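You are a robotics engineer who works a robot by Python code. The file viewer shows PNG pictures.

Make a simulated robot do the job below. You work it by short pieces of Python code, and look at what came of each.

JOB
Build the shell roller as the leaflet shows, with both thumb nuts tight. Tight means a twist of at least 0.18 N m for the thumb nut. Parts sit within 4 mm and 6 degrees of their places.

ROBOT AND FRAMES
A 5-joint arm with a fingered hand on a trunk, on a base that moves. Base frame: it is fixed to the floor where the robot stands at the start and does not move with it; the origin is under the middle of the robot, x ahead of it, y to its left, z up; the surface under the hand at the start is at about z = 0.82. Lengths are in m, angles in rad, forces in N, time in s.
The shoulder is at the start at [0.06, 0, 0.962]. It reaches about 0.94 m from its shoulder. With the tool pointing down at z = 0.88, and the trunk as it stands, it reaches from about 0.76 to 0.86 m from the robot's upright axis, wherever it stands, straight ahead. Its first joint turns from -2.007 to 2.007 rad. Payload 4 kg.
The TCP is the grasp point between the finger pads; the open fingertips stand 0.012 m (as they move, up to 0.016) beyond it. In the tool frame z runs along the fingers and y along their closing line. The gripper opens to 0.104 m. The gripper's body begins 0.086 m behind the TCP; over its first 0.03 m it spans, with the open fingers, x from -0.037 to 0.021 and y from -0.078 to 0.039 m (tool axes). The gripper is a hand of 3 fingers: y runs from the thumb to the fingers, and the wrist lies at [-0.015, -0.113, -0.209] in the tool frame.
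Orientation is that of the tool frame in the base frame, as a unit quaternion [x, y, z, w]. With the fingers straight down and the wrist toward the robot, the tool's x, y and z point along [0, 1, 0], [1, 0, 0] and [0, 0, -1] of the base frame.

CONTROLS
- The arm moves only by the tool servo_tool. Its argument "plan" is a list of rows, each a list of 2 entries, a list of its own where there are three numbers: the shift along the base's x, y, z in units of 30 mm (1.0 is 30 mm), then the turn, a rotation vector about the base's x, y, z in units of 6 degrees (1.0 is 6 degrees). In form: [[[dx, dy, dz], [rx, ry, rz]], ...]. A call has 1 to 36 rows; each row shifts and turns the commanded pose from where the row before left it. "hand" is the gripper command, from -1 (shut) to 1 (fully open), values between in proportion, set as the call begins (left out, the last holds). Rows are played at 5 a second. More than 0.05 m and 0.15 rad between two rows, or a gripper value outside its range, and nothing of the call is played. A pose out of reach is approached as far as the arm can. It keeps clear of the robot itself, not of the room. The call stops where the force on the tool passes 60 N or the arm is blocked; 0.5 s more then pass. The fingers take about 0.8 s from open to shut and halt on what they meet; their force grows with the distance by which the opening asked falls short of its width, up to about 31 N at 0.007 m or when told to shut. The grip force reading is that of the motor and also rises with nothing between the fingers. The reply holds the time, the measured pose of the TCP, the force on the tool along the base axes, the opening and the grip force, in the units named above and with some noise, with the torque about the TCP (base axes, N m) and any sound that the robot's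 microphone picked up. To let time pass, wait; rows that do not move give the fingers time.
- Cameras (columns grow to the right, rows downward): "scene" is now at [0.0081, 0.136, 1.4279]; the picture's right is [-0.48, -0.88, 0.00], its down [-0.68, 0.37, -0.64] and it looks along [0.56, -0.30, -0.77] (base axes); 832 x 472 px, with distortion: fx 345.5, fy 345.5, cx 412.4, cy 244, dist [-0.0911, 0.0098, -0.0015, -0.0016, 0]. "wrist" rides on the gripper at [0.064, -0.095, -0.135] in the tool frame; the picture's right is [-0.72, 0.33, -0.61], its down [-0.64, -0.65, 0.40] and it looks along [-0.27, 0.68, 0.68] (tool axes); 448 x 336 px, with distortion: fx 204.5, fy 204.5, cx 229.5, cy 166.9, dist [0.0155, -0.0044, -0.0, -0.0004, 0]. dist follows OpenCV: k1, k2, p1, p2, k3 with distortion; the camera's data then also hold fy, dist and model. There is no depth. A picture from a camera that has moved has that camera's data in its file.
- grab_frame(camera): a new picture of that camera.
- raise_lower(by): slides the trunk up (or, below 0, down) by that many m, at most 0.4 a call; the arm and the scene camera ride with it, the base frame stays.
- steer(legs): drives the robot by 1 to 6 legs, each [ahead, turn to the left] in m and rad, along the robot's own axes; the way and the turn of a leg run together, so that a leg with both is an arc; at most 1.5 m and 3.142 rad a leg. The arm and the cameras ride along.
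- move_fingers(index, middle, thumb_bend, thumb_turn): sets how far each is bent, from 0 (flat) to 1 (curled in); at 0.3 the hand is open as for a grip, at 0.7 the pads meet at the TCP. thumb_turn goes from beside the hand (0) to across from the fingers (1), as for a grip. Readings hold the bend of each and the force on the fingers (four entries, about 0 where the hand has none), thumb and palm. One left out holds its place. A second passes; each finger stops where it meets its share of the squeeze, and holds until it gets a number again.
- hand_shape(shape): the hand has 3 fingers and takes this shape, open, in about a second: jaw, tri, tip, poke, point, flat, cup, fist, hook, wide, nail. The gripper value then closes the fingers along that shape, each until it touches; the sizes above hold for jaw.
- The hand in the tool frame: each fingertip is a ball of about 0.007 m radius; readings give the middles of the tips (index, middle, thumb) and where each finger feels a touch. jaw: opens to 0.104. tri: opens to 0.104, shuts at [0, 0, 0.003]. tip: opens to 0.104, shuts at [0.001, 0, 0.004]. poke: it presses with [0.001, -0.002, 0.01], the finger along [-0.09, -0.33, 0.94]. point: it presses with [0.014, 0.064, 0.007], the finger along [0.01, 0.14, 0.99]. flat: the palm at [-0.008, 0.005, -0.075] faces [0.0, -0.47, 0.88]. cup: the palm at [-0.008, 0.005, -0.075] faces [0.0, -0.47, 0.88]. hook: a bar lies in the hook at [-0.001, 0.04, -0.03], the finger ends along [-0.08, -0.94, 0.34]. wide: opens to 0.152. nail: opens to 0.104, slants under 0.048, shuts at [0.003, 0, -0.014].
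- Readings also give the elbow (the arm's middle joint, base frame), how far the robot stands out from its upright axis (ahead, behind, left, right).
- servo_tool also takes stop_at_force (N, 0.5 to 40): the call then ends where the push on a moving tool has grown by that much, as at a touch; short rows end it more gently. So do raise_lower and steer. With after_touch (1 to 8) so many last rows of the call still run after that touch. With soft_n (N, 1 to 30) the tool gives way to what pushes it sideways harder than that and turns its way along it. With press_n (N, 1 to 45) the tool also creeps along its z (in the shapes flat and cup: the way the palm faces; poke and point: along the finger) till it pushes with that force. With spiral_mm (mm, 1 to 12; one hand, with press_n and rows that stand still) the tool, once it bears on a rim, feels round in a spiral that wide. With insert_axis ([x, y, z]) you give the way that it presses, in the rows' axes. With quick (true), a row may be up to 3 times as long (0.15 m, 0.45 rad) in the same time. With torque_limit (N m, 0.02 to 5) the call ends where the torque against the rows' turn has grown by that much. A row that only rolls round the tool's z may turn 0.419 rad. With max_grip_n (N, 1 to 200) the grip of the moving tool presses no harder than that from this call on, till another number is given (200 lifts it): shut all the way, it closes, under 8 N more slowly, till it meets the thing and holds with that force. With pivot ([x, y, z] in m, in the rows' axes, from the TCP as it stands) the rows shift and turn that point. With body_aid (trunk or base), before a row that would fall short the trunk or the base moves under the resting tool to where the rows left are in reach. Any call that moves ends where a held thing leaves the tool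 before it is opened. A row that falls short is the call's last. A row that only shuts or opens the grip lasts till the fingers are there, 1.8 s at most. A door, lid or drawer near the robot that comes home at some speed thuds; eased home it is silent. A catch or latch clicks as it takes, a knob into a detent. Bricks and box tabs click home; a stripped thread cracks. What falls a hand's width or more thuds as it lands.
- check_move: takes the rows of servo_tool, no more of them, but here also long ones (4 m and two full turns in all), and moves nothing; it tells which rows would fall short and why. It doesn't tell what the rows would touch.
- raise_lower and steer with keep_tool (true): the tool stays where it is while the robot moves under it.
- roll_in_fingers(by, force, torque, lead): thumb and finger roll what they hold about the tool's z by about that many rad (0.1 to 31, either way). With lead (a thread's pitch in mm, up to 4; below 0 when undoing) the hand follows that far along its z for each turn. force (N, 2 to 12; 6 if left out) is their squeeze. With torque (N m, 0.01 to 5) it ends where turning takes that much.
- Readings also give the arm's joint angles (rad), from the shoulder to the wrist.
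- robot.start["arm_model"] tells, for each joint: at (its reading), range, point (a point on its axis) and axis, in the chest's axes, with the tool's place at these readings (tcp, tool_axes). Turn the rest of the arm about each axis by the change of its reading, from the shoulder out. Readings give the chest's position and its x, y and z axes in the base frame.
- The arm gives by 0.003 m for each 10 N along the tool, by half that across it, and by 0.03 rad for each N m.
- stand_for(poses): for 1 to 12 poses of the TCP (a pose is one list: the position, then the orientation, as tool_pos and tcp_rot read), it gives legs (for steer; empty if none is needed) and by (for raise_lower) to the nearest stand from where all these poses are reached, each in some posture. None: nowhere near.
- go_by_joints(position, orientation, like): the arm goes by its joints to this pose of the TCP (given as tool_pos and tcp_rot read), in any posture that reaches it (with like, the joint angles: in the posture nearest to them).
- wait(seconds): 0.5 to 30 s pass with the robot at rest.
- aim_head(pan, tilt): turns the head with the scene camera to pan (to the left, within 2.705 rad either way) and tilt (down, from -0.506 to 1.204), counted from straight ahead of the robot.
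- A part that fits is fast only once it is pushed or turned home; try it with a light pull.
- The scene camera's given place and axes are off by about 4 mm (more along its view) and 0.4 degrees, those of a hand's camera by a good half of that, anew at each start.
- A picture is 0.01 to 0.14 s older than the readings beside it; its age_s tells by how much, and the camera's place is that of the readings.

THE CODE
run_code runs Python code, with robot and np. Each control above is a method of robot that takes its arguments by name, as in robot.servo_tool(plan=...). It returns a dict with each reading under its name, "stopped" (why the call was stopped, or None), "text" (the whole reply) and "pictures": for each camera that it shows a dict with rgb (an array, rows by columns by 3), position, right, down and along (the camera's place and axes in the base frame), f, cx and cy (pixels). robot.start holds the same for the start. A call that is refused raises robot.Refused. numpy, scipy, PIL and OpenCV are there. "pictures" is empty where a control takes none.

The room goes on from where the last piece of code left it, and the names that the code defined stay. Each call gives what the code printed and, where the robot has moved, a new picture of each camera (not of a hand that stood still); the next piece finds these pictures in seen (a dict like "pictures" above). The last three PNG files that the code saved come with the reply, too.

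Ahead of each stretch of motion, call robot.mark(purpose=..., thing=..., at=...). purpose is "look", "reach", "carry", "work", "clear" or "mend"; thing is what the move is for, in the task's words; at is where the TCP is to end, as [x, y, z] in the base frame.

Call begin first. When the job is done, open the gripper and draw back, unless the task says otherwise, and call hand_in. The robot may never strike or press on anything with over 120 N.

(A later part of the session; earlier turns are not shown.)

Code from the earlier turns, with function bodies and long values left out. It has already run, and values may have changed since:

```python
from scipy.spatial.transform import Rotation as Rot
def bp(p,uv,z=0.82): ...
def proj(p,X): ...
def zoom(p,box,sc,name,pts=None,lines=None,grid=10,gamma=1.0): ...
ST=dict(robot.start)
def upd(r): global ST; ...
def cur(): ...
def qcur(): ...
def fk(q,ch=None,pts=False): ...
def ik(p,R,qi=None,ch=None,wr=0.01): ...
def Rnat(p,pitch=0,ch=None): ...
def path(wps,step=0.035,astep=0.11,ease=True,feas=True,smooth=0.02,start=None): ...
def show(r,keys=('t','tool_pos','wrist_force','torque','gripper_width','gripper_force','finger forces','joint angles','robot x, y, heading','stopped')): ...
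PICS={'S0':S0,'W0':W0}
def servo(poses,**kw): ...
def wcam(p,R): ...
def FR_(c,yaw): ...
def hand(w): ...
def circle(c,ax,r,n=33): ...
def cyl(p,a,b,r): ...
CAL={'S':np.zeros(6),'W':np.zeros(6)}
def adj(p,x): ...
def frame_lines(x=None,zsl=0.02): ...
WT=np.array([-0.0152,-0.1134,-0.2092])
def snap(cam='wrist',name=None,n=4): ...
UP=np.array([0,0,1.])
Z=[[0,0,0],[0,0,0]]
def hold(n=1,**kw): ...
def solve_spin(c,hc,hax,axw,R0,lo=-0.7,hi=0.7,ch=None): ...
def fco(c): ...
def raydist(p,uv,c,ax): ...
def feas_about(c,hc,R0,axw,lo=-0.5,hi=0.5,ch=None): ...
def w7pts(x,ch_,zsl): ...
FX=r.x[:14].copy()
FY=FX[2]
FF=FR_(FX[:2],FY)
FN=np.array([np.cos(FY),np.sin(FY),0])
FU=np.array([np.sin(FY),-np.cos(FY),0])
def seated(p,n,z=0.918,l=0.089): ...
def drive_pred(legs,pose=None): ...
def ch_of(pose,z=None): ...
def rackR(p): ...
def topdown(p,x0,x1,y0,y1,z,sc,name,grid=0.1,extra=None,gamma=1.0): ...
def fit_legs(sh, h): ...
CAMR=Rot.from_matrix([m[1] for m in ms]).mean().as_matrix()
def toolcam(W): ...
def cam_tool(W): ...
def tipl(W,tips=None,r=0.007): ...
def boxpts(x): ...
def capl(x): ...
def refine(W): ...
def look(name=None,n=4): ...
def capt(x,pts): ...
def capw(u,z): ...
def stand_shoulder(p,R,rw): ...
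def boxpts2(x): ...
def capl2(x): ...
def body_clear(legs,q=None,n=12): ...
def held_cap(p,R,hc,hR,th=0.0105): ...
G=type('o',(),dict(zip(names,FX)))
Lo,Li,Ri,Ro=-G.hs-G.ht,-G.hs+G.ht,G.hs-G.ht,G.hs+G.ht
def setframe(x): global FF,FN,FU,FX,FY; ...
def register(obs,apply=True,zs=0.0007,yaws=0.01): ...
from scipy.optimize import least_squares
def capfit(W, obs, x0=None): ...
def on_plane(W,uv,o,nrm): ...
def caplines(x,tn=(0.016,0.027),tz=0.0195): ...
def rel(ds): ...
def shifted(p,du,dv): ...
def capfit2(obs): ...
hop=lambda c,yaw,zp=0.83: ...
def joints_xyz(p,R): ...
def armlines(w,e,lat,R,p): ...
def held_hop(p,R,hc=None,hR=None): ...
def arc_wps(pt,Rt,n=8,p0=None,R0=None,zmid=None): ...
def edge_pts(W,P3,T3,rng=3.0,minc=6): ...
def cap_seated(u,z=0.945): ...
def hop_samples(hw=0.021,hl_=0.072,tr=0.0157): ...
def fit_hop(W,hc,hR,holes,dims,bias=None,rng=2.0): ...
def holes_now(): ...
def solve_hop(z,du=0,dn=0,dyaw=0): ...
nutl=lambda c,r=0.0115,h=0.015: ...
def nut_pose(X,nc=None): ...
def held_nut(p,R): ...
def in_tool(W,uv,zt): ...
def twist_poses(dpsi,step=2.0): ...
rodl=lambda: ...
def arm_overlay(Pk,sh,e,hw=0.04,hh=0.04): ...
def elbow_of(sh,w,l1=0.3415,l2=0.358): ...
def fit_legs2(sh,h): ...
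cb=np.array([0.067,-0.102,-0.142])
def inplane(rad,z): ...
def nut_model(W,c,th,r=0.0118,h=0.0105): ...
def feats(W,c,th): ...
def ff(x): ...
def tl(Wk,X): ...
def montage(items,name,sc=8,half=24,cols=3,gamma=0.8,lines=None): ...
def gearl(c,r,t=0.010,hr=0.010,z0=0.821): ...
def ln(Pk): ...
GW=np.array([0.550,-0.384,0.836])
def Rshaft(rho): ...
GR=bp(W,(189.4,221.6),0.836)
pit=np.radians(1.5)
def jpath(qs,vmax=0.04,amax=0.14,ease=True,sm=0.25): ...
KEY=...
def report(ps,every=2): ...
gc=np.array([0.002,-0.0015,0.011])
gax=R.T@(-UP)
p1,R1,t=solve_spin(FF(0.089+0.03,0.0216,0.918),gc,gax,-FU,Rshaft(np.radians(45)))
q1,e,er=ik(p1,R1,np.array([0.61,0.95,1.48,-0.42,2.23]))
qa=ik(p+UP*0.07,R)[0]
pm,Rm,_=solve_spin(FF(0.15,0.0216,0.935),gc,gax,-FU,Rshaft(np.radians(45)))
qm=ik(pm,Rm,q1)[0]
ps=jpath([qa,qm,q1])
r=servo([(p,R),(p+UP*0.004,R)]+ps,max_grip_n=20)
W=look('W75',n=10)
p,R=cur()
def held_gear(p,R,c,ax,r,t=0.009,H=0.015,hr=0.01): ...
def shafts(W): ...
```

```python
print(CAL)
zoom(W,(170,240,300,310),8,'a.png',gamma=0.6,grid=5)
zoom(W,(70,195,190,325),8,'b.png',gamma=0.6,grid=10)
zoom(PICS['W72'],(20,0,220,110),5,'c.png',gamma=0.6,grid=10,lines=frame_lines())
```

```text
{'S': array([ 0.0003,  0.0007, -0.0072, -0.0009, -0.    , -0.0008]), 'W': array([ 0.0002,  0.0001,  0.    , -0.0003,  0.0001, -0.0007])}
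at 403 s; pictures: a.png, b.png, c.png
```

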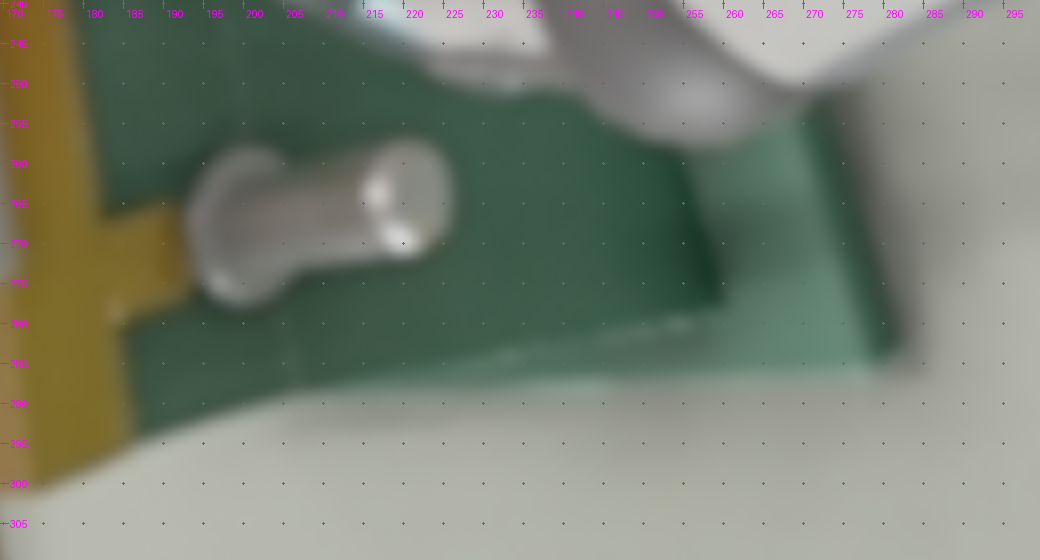

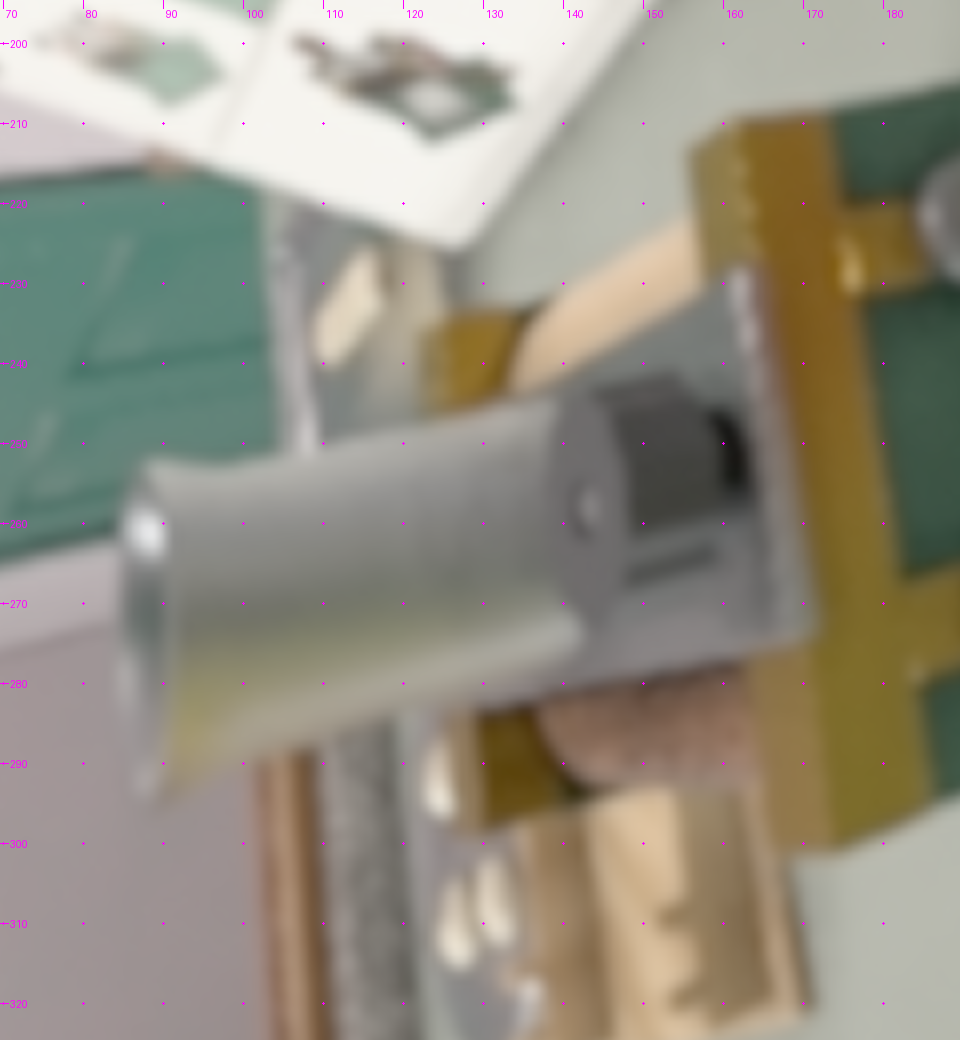

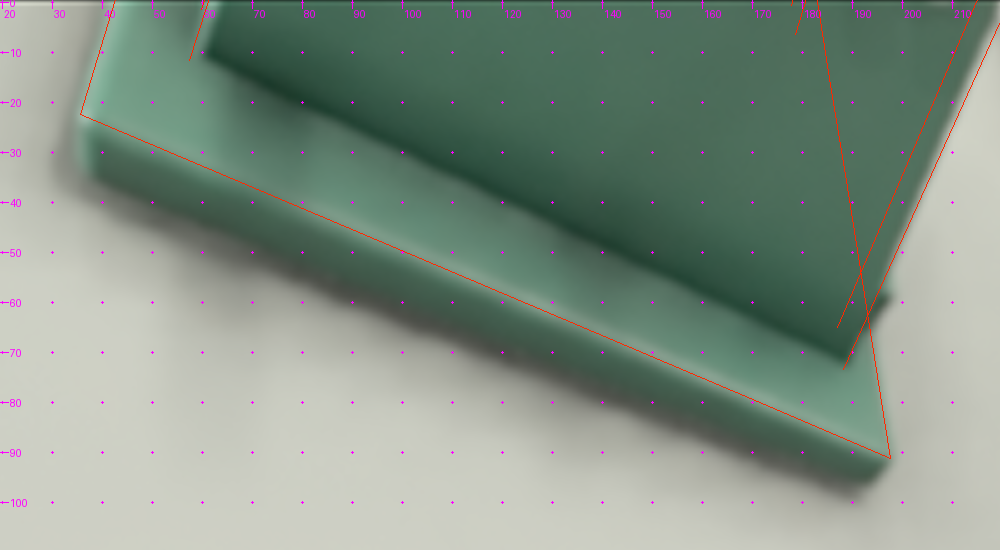

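```python
g=G
CAL0={k:v.copy() for k,v in CAL.items()}
def camof(Wk,cal,dp=np.zeros(6)):
    p_,R_=Wk['tool']; return adj(wcam(p_+dp[:3],Rot.from_rotvec(dp[3:]).as_matrix()@R_),cal)
cu=0.0694
OB={'W75':[((g.bw,-g.bd,g.zb),(278.3,286.3),.6),((Ro,-g.db,g.zb),(260.3,278),.8),((cu,-0.0404,0.945),(174,301.2),.8),((cu,-0.0404,g.zt),(186.3,295),.8),((0.0534,-0.0404,0.945),(165.8,300.3),.8),((cu,0.0404,0.945),(162,209.3),.8),((cu,0.0404,g.zt),(173.3,208.5),.8),((0.0534,0.0404,0.945),(155.8,213.7),.8),((0.0614,0,0.9641),(143.3,258.5),.7),((0,0,0.995),(88,273.3),1.2),('fe',(221,264.2),.4),('fc',(200.3,267.8),.5),('bc',(191.8,222),.5)],
'W71':[((g.bw,-g.bd,g.zb),(42.3,81),.7),((g.bw,g.bd,g.zb),(176,119),.6),((Ro,-g.db,g.zb),(61,65.5),1),((Ro,g.db,g.zb),(169.5,102),.8),((cu,0.0404,g.zt),(197.3,35.3),.8),((cu,0.0404,0.945),(204,22.7),.8),('fe',(117.3,43.3),.5),('be',(173.3,55.3),.4),('bc',(172,43),.6),('fc',(119,13),1),('gr',(189.4,221.6),.3)],
'W72':[((g.bw,-g.bd,g.zb),(36,22.8),.8),((g.bw,g.bd,g.zb),(197.5,91),.6),((Ro,-g.db,g.zb),(60,10.7),1.2),((Ro,g.db,g.zb),(189,72),.8),('gr',(222.2,208.6),.3)],
'W73':[('gr',(225.6,205.9),.3)]}
keys=list(OB)
def unpack(x):
    F=FR_(x[6:8],x[8]); FZ=lambda *a:F(*a)+UP*x[9]
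    pts={'fe':FZ(x[10],-x[14],x[15]),'be':FZ(x[11],x[14],x[15]),'fc':FZ(x[12],-x[14],x[15]),'bc':FZ(x[13],x[14],x[15]),'gr':x[16:19]}
    return FZ,pts
def bund(x,verbose=False):
    FZ,pts=unpack(x); out=[]
    for i,k in enumerate(keys):
        dp=x[19+6*i:25+6*i]; c=camof(PICS[k],x[:6],dp)
        e=np.array([(proj(c,(pts[a] if isinstance(a,str) else FZ(*a))[None])[0]-uv) for a,uv,s in OB[k]])
        if verbose: print(k,np.round(e,1).tolist())
        out+=list((e/np.array([s for _,_,s in OB[k]])[:,None]).ravel())+list(dp[:3]/0.0006)+list(dp[3:]/0.002)
    out+=list(x[:3]/[0.002,0.002,0.004])+list(x[3:6]/0.004)+[(x[8]-FX[2])/0.008,x[9]/0.003,(x[14]-0.0216)/0.0004,(x[15]-0.918)/0.001]
    return np.array(out)
x0=np.r_[np.zeros(6),FX[:3],0,0.106,0.089,0.073,0.073,0.0216,0.918,GR,np.zeros(6*len(keys))]
r=least_squares(bund,x0,x_scale=0.001,loss='soft_l1',f_scale=1.5); xb=r.x; bund(xb,True)
sd=np.sqrt(np.diag(np.linalg.inv(r.jac.T@r.jac)))
print('cal',np.round(xb[:3]*1e3,2),np.round(np.degrees(xb[3:6]),2),'sd',np.round(sd[:3]*1e3,2),np.round(np.degrees(sd[3:6]),2))
print('cam shift in tool',np.round(CAMR.T@xb[:3]*1e3,2))
print('frame',np.round(fco(np.r_[xb[6:8],xb[9]])*1e3,2),np.degrees(xb[8]-FX[2]),'shafts',np.round(xb[10:16]*1e3,1),'gear',xb[16:19])
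print(np.round(xb[19:].reshape(-1,6)*1e3,2))
```

```text
W75 [[-1.4, -0.3], [0.2, 0.2], [1.2, 0.4], [0.6, 1.4], [1.4, 1.0], [-0.4, -0.8], [-1.0, -1.1], [-0.4, -0.7], [0.2, -0.3], [0.9, 1.4], [-0.1, -0.1], [-0.3, 0.1], [0.0, 0.1]]
W71 [[0.6, -1.4], [1.1, -0.6], [-1.5, 1.1], [0.0, 1.1], [0.4, -0.3], [0.1, 1.5], [-0.3, 0.1], [-0.1, 0.0], [0.1, -0.0], [-0.4, 0.8], [-0.1, -0.1]]
W72 [[0.6, -0.8], [0.4, -0.6], [-1.9, 0.6], [-0.5, 0.8], [0.0, 0.1]]
W73 [[0.0, 0.0]]
cal [-1.47  2.19  0.06] [-0.04 -0.15 -0.04] sd [0.79 1.03 3.09] [0.17 0.18 0.18]
cam shift in tool [-0.36 -1.87  1.83]
frame [ 0.61 -1.14 -1.51] 0.05503366595708633 shafts [108.6  92.1  75.2  76.3  21.6 918.9] gear [ 0.4495 -0.3617  0.8407]
[[-0.04  0.07  0.16 -0.   -1.07  0.42]
 [ 0.03  0.22 -0.62 -0.33 -0.5  -0.42]
 [ 0.02 -0.16  0.45  0.61  0.18 -0.11]
 [ 0.   -0.13  0.01  0.01  0.    0.01]]
at 403 s; pictures: none, as the robot has not moved
```

```python
CAL['W']=xb[:6].copy()
def recam(Wk):
    c=adj(wcam(*Wk['tool']),CAL['W'])
    for k in ['position','right','down','along']: Wk[k]=c[k]
for k,Wk in PICS.items():
    if k.startswith('W') and 'tool' in Wk and int(k[1:])>=37: recam(Wk)
setframe(np.r_[xb[6:9],0]); DZ=xb[9]; ZS=xb[15]+DZ; UFE,UBE,UFC,UBC=xb[10:14]
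print(FF(0,0,0),np.degrees(FY),ZS)
_fl=frame_lines
def frame_lines2(): return [np.array(L)+UP*DZ for L in _fl()]
def shafts(W): return cyl(W,FF(UBC,0.0216,ZS),FF(UBE,0.0216,ZS),0.0048)+cyl(W,FF(UFC,-0.0216,ZS),FF(UFE,-0.0216,ZS),0.0048)+[circle(FF(UBC,0.0216,ZS),FU,0.0078),circle(FF(UFC,-0.0216,ZS),FU,0.0078)]
W73=PICS['W73']; p3,R3=W73['tool']
ims=[]
for zt in (0.8345,):
    c=bp(W73,(225.6,205.9),zt); print(R3.T@(c-p3))
    zoom(W73,(190,180,245,237),17,'a.png',lines=gearl(c,0.0182,t=0.0085,z0=0.820),gamma=0.7,grid=5)
gax=R3.T@(-UP)
gc=in_tool(W,(224.6,205.8),(R3.T@(c-p3))[2])+gax*0.0145; print(gc)
zoom(W,(190,180,245,237),17,'b.png',lines=held_gear(p,R,gc,gax,0.0182,t=0.0085,H=0.0145),gamma=0.7,grid=5)
zoom(W,(190,180,245,237),17,'c.png',gamma=0.7,grid=5)
```

```text
[ 0.4817 -0.1334  0.    ] -24.352757642746337 0.917363366621469
[-0.     -0.0012 -0.0013]
[ 0.0009 -0.0021  0.0132]
at 403 s; pictures: a.png, b.png, c.png
```

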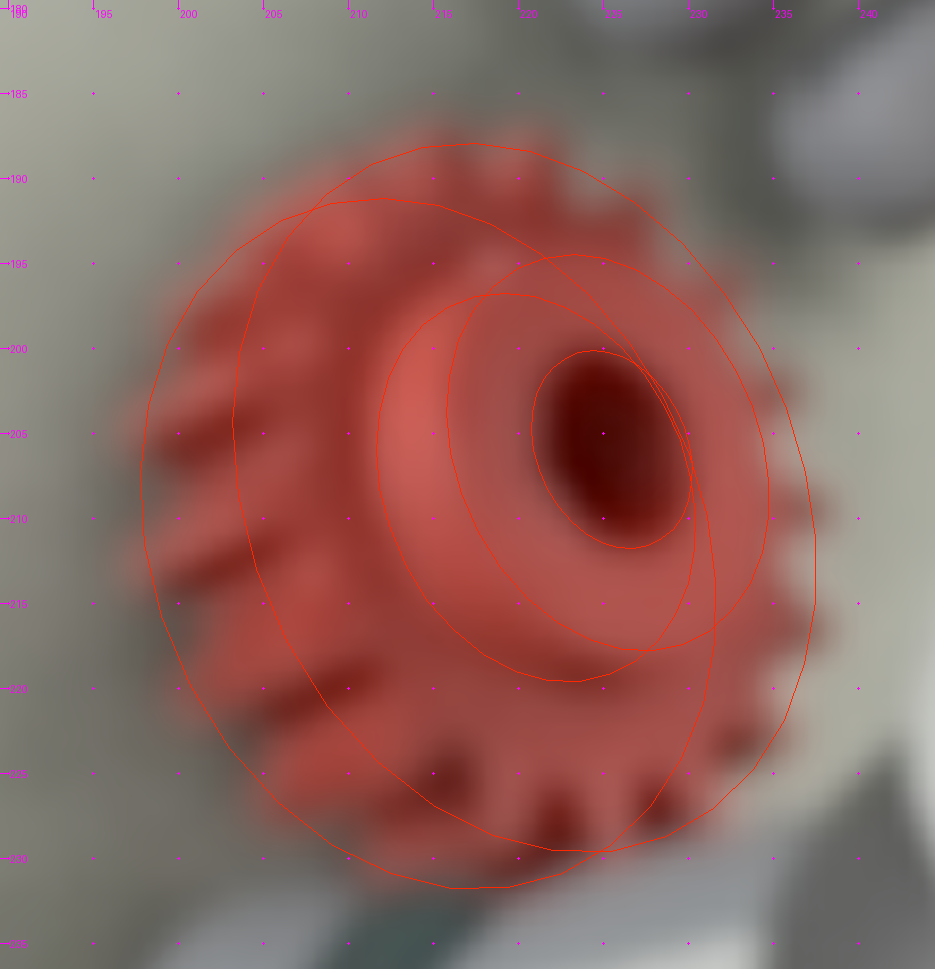

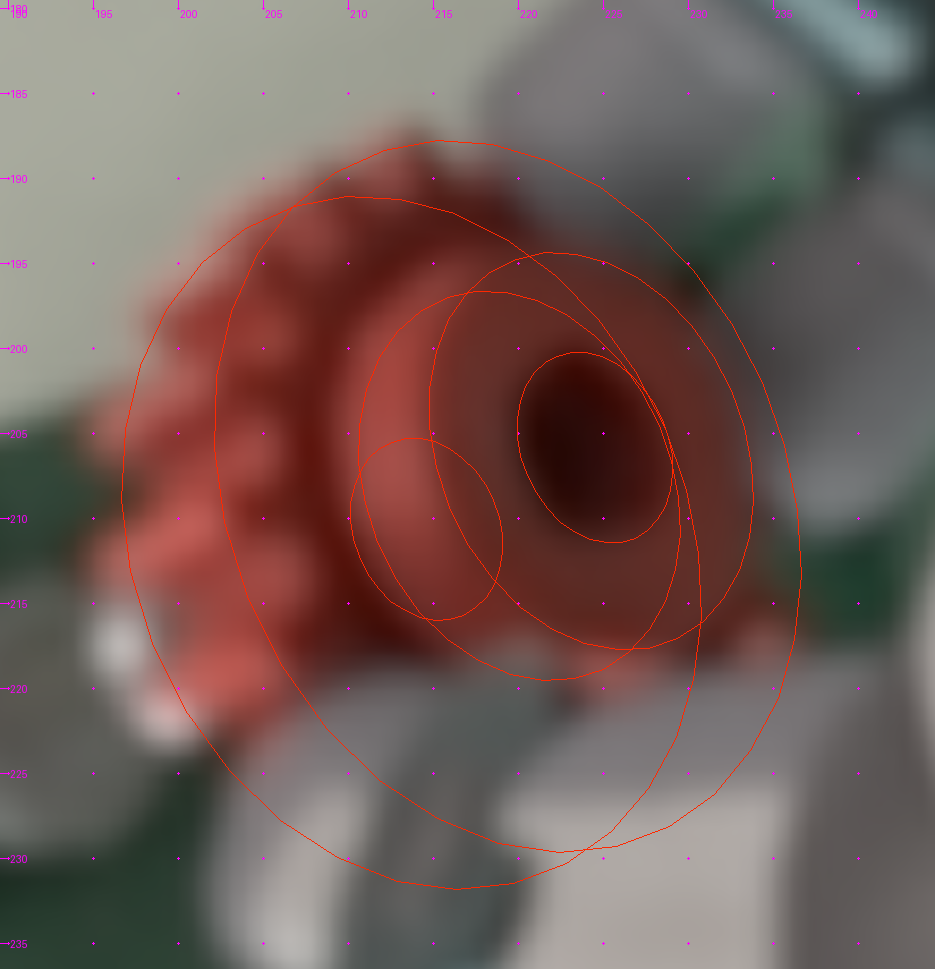

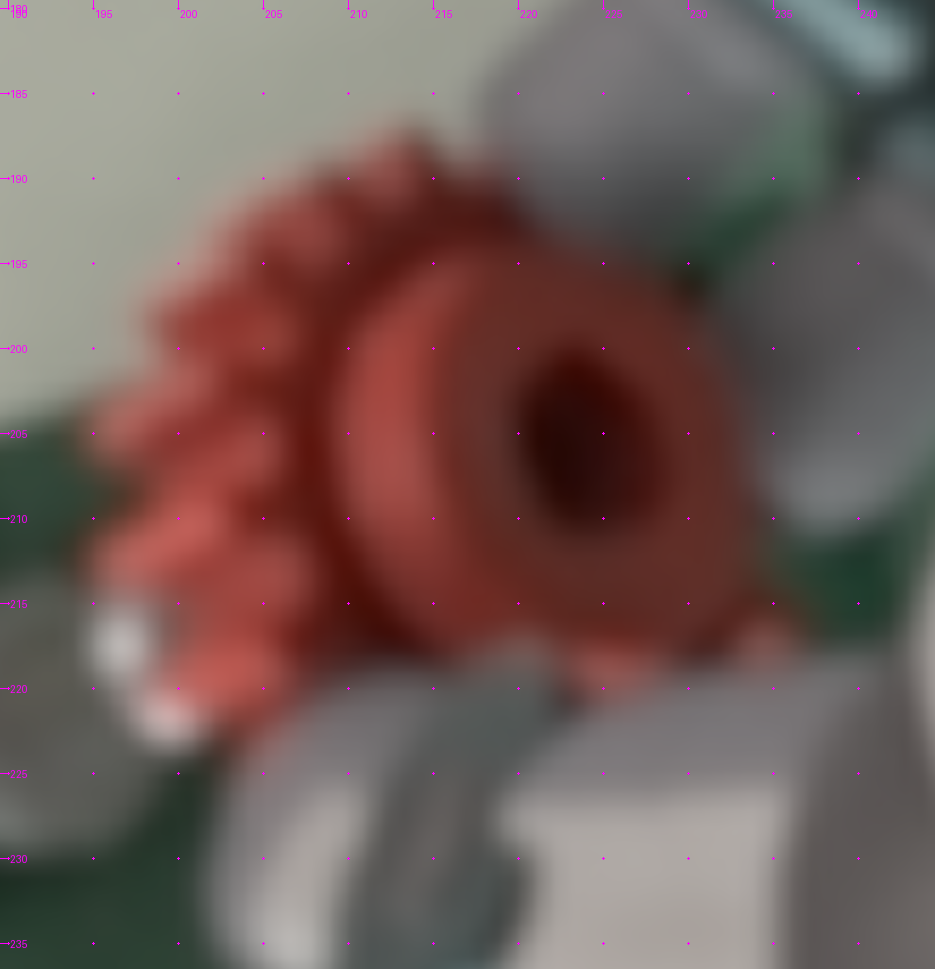

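```python
gc=np.array([0.0011,-0.0021,0.0130])
def shaft_pose(u,n_,dz=0,dn=0):
    return solve_spin(FF(u,n_+dn,ZS+dz),gc,gax,-FU,cur()[1])[:2]
print(fco(p+R@gc))
p1,R1=shaft_pose(UBE+0.005,0.0216)
r=servo(path([(p1+FU*0.004,R1),(p1,R1)],step=0.008))
W=look('W76',n=10); p,R=cur(); print(fco(p+R@gc),ZS)
zoom(W,(160,165,290,300),7.5,'a.png',lines=held_gear(p,R,gc,gax,0.0182,t=0.0085,H=0.0145)+shafts(W),gamma=0.7)
zoom(W,(170,175,260,290),9,'b.png',gamma=0.7,grid=5)
```

```text
[0.1179 0.022  0.9179]
t: 405.4 | tool_pos: [0.4565, -0.2417, 0.9128] | wrist_force: [0.7, -1.0, -0.3] | torque: [0.01, 0.02, -0.06] | gripper_width: 0.0219 | gripper_force: 19.5 | finger forces: [11.1, 8.1, 0.1, 0.0, 19.7, 0.0] | joint angles: [0.621, 0.902, 0.0, 1.59, 0.0, -0.473, 2.229] | robot x, y, heading: [-0.1664, -0.7635, 1.255] | stopped: None
  err [ 0.0969  1.0793 -2.517 ] [ 0.1454 -0.2766  0.1223]
[0.0962 0.0213 0.9151] 0.917363366621469
at 405 s; pictures: scene, wrist, a.png, b.png
```

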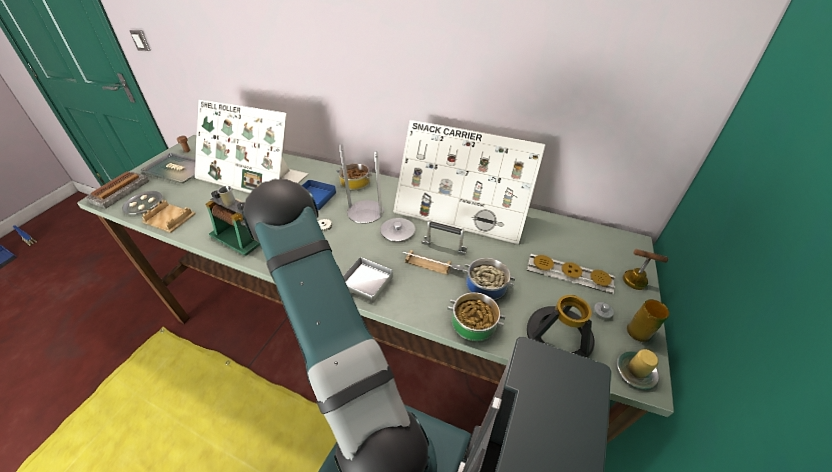

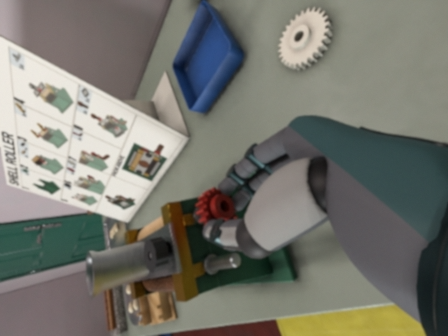

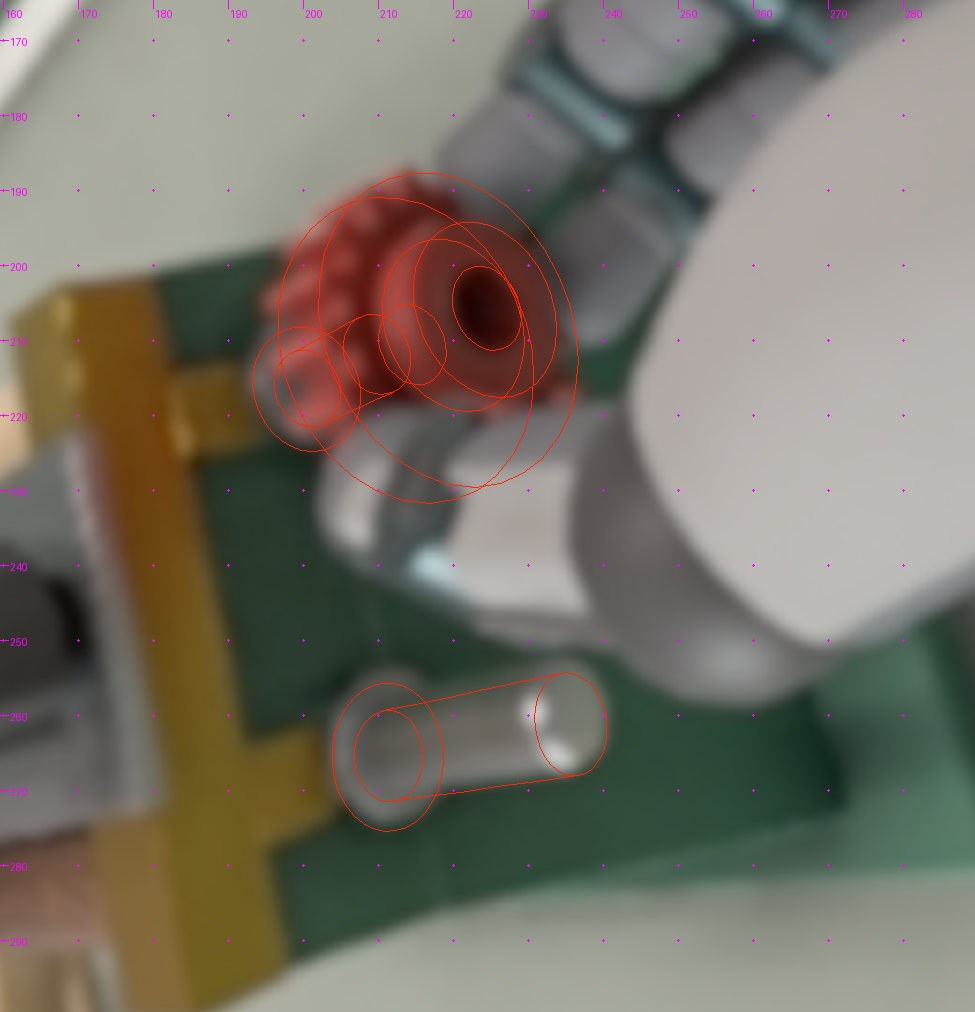

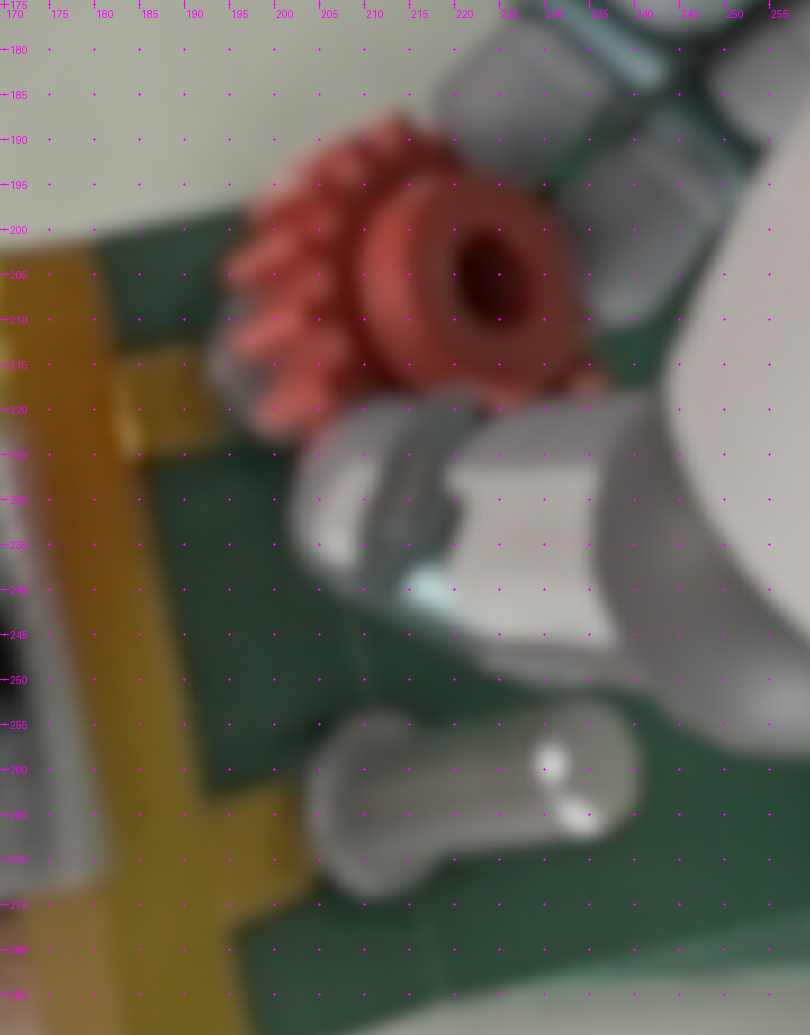

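```python
robot.mark(purpose='carry',thing='red gear',at=shaft_pose(UBC,0.0216)[0].tolist())
p1,R1=shaft_pose(UBE+0.003,0.0216,dn=0.0006)
ps=[(p1,R1),(p1,R1)]+[shaft_pose(u,0.0216,dn=0.0006) for u in np.arange(UBE+0.001,UBC-0.004,-0.0025)]
r=servo(ps,stop_at_force=3)
W=look('W77',n=10); p,R=cur(); print(fco(p+R@gc),ZS,ST.get('touch'))
zoom(W,(160,165,290,300),7.5,'a.png',lines=held_gear(p,R,gc,gax,0.0182,t=0.0085,H=0.0145)+shafts(W),gamma=0.7)
```

```text
t: 407.3 | tool_pos: [0.458, -0.2347, 0.9158] | wrist_force: [-0.6, -1.1, -0.1] | torque: [-0.03, 0.03, 0.04] | gripper_width: 0.0226 | gripper_force: 19.9 | finger forces: [11.4, 8.5, 0.0, 0.1, 20.0, 0.1] | joint angles: [0.616, 0.904, 0.0, 1.56, 0.0, -0.431, 2.244] | robot x, y, heading: [-0.1664, -0.7635, 1.255] | stopped: stopped in row 7: the force on the tool changed by as much as was asked; the commanded pose now lies on the row's line, as far along as the tool got
  err [ -8.7773 -13.5691   0.5003] [-0.76   -0.8488  0.0606]
[0.0887 0.0198 0.9176] 0.917363366621469 [[0.0062, 0.0127, 0.003], [-0.0091, 0.0081, 0.0034], [-0.0006, -0.0177, 0.0035]]
at 407 s; pictures: scene, wrist, a.png
```

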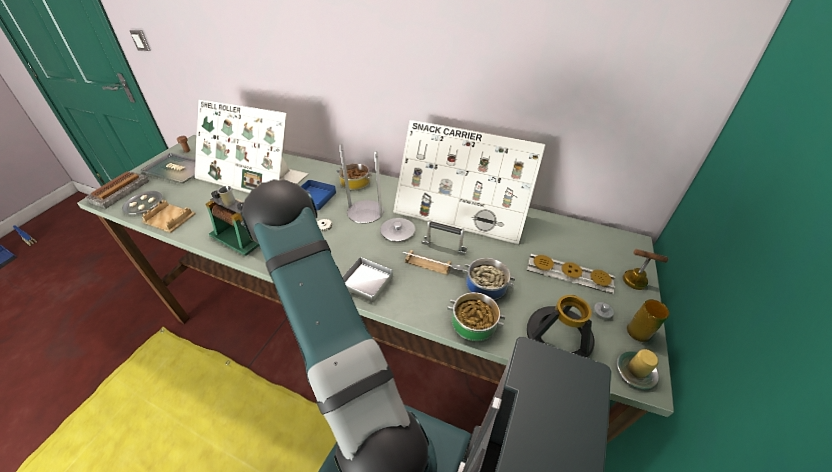

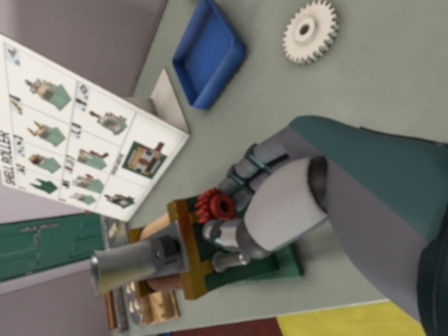

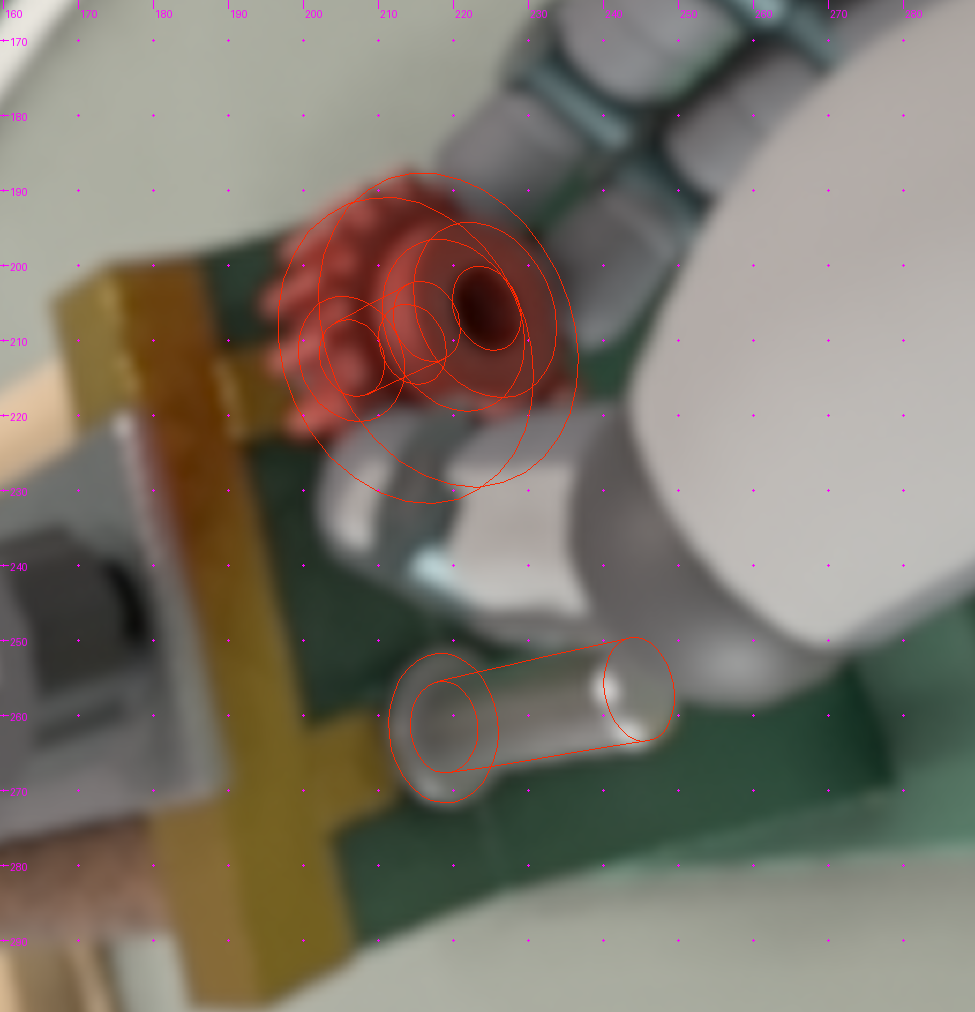

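```python
robot.mark(purpose='work',thing='red gear',at=shaft_pose(UBC,0.0216)[0].tolist())
r=upd(robot.servo_tool(plan=rel([FU*0.001+FN*0.0018,np.zeros(3)]))); show(r)
p,R=cur(); print(fco(p+R@gc))
r=upd(robot.servo_tool(plan=[Z]*5,press_n=4,spiral_mm=4,insert_axis=(-FU).tolist())); show(r); print(r.get('the tool went since the first touch'),r.get('mean force'))
W=look('W78',n=10); p,R=cur(); print(fco(p+R@gc),ZS,ST.get('touch'))
zoom(W,(160,165,290,300),7.5,'a.png',lines=held_gear(p,R,gc,gax,0.0182,t=0.0085,H=0.0145)+shafts(W),gamma=0.7)
zoom(W,(175,175,255,255),12,'b.png',gamma=0.7,grid=5)
```

```text
t: 407.8 | tool_pos: [0.4611, -0.2358, 0.9158] | wrist_force: [-0.8, 0.8, 0.0] | torque: [0.01, 0.0, 0.02] | gripper_width: 0.0222 | gripper_force: 20.1 | finger forces: [11.2, 8.4, 0.0, 0.0, 19.9, 0.0] | joint angles: [0.618, 0.906, 0.0, 1.559, 0.0, -0.431, 2.243] | robot x, y, heading: [-0.1664, -0.7635, 1.255] | stopped: None
[0.0887 0.023  0.9178]
t: 415.0 | tool_pos: [0.4671, -0.2208, 0.9132] | wrist_force: [-0.5, -2.6, -1.6] | torque: [0.02, 0.03, 0.01] | gripper_width: 0.0217 | gripper_force: 20.2 | finger forces: [11.2, 9.0, 0.0, 0.1, 19.2, 0.0] | joint angles: [0.607, 0.944, 0.0, 1.485, 0.0, -0.386, 2.25] | robot x, y, heading: [-0.1664, -0.7635, 1.255] | stopped: stopped in row 5: it sank and bears again, or is held from two sides; the commanded pose is now the measured one
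[0.0066, 0.0149, -0.0035] [-1.12, -1.2, -0.55]
[0.0725 0.0221 0.9149] 0.917363366621469 [[0.006, 0.0129, 0.003], [-0.009, 0.009, 0.0044], [-0.0002, -0.0187, 0.0031]]
at 415 s; pictures: scene, wrist, a.png, b.png
```

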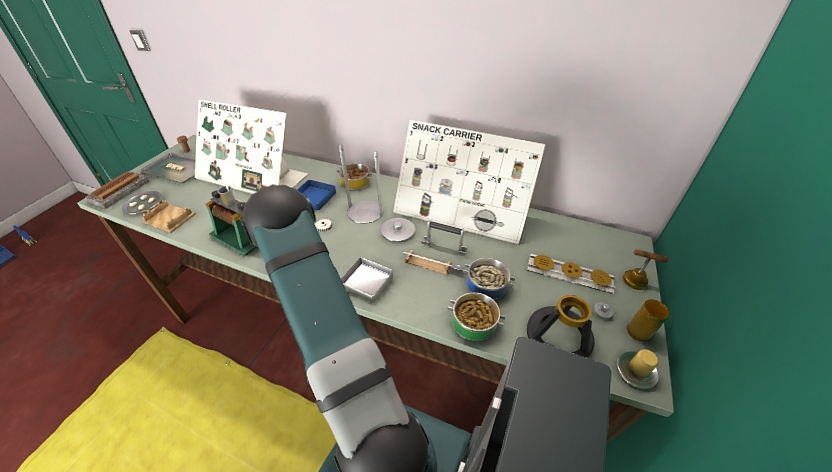

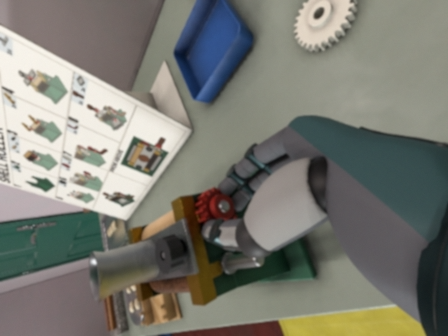

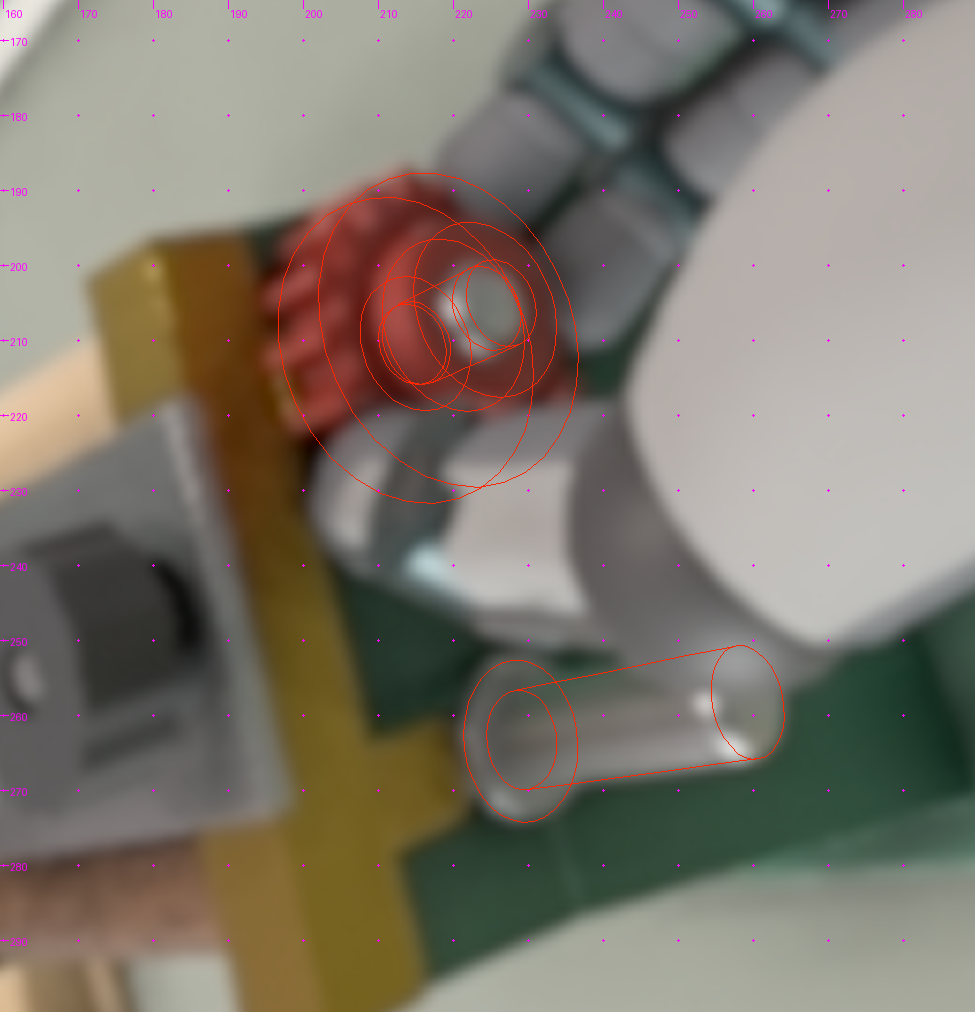

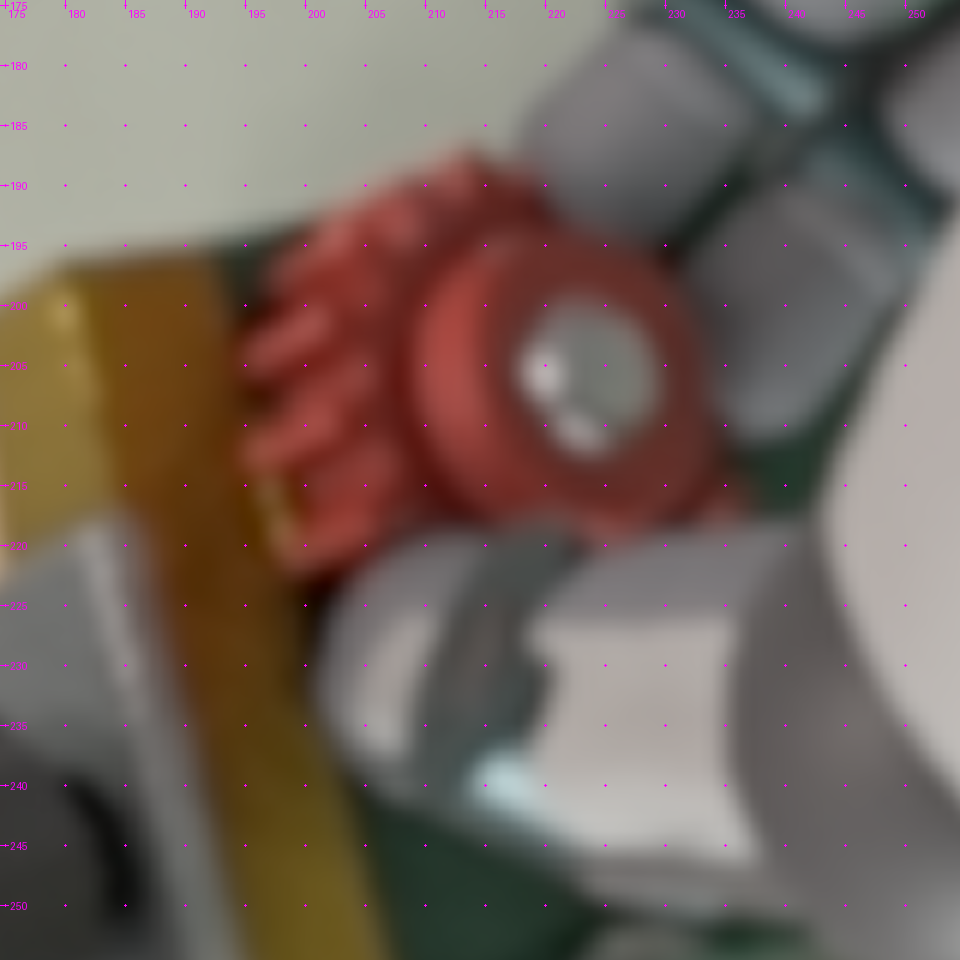

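```python
p,R=cur()
robot.mark(purpose='clear',thing='red gear',at=(p+FU*0.045).tolist())
r=hold(2,hand=hand(0.046),max_grip_n=200)
p,R=cur()
back=[(p+FU*0.006,R),(p+FU*0.018,R),(p+FU*0.036,R)]
back=[(a,fk(ik(a,b)[0])[1]) for a,b in back]
r=servo(back); W=look('W79',n=6)
zoom(W,(150,170,280,300),7,'a.png',gamma=0.7)
ph=GW+UP*0.055; Rh=Rnat(ph,pit); qh=ik(ph,Rh,np.array([0.84,1.0,0.9,0.6,0]))[0]
p,R=cur(); qm=ik(p+FU*0.03+UP*0.02,R)[0]; qm[4]-=0.3; qh2=ik(ph+UP*0.03,Rh,qh)[0]; qh2[4]+=0.2
ps=jpath([qm,qh2,qh]); print(len(ps)); report(ps)
```

```text
t: 416.4 | tool_pos: [0.4677, -0.2202, 0.9124] | wrist_force: [0.1, -0.3, -0.1] | torque: [0.01, 0.0, -0.01] | gripper_width: 0.0471 | gripper_force: 0.0 | finger forces: [0.1, 0.0, 0.0, 0.1, 0.0, 0.0] | joint angles: [0.607, 0.944, 0.0, 1.482, 0.0, -0.384, 2.25] | robot x, y, heading: [-0.1664, -0.7635, 1.255] | stopped: None
t: 417.5 | tool_pos: [0.4531, -0.252, 0.9131] | wrist_force: [-0.6, 0.7, 0.0] | torque: [0.0, -0.05, 0.02] | gripper_width: 0.0469 | gripper_force: 0.1 | finger forces: [0.1, 0.0, 0.1, 0.0, 0.0, 0.0] | joint angles: [0.632, 0.88, 0.0, 1.62, 0.0, -0.452, 2.239] | robot x, y, heading: [-0.1664, -0.7635, 1.255] | stopped: None
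  err [0.2447 0.9969 0.7   ] [-0.2502  0.2441  0.1675]
18
tipI[116  45 899] tipT[114   1 932] knuck[178  55 878] thb[193 -22 958] cam[ 260   -7 1040] wrist[330 -72 992]
tipI[132  43 913] tipT[132  -7 937] knuck[195  62 902] thb[209 -27 968] cam[ 265  -22 1059] wrist[ 346  -71 1009]
tipI[127  63 911] tipT[128  10 926] knuck[188  89 914] thb[202  -9 967] cam[ 241  -15 1066] wrist[ 334  -47 1024]
tipI[123  86 907] tipT[129  31 915] knuck[179 117 925] thb[196  14 965] cam[ 219   -4 1068] wrist[ 321  -19 1040]
tipI[124 109 904] tipT[136  55 906] knuck[171 144 936] thb[196  39 965] cam[ 203    8 1068] wrist[ 310    9 1058]
tipI[132 131 903] tipT[151  79 902] knuck[166 167 948] thb[202  63 969] cam[ 197   20 1067] wrist[ 302   37 1077]
tipI[145 151 906] tipT[173 104 903] knuck[165 187 959] thb[214  87 976] cam[ 201   32 1067] wrist[ 298   64 1097]
tipI[163 170 908] tipT[200 128 906] knuck[168 202 967] thb[231 111 984] cam[ 214   44 1066] wrist[ 298   88 1116]
tipI[176 178 890] tipT[219 144 890] knuck[168 204 951] thb[244 123 969] cam[ 230   47 1042] wrist[ 299   98 1106]
tipI[177 178 881] tipT[222 146 880] knuck[167 202 942] thb[246 124 959] cam[ 234   45 1030] wrist[ 299   98 1097]
at 417 s; pictures: scene, wrist, a.png
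```

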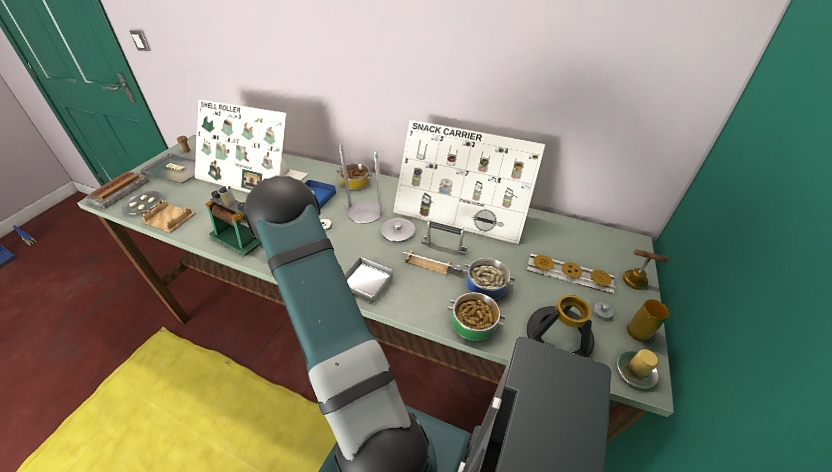

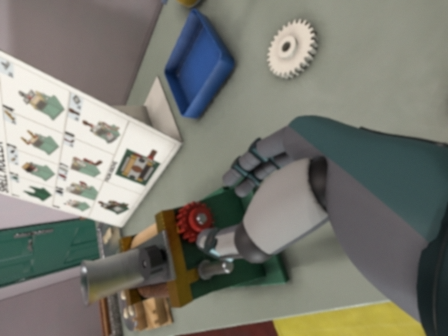

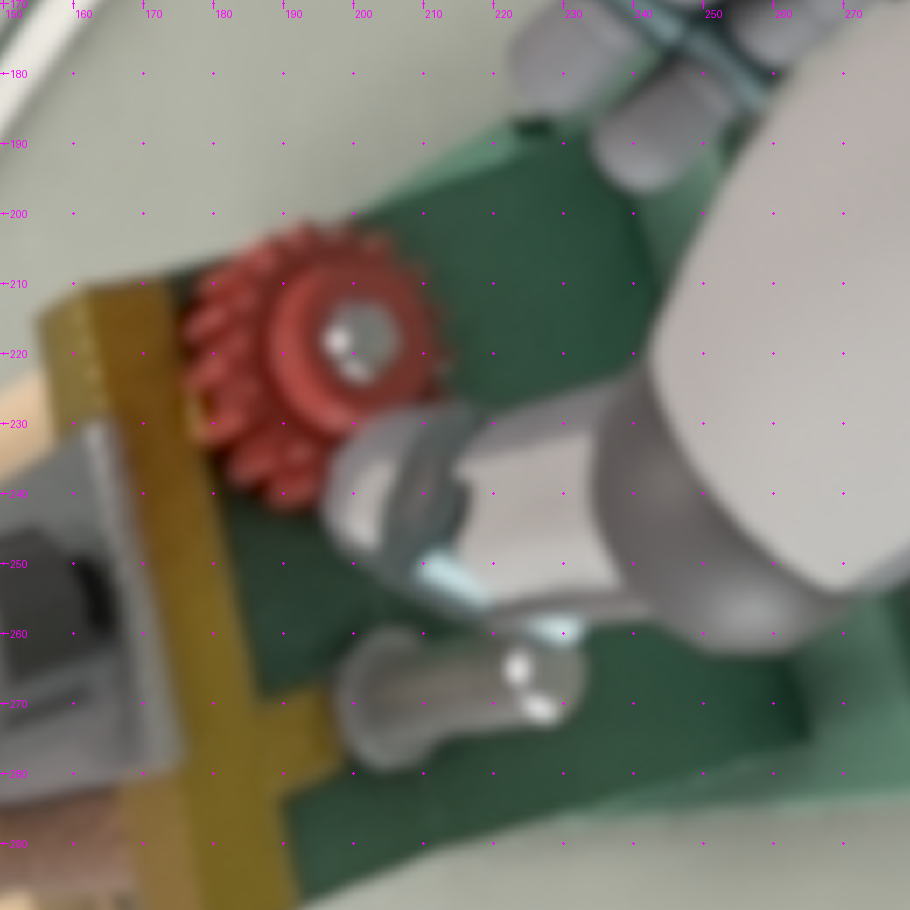

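```python
robot.mark(purpose='reach',thing='white gear',at=(GW-UP*0.003).tolist())
r=servo(ps,hand=hand(0.075))
W=look('W80',n=8); p,R=cur()
uv=proj(W,GW[None])[0].astype(int)
zoom(W,(uv[0]-45,uv[1]-40,uv[0]+35,uv[1]+40),12,'a.png',lines=gearl(GW-UP*0.0015,0.0283,t=0.0085,z0=0.82),gamma=1.3,grid=5)
```

```text
t: 422.0 | tool_pos: [0.5496, -0.3842, 0.8917] | wrist_force: [0.2, 0.5, 0.1] | torque: [-0.01, 0.03, 0.01] | gripper_width: 0.0739 | gripper_force: 0.2 | finger forces: [0.0, 0.0, 0.1, 0.0, 0.0, 0.0] | joint angles: [0.841, 1.025, 0.0, 0.969, 0.0, 0.48, 0.003] | robot x, y, heading: [-0.1664, -0.7635, 1.255] | stopped: None
  err [-0.4 -0.2  0.7] [ 0.0456  0.2691 -0.252 ]
at 422 s; pictures: scene, wrist, a.png
```

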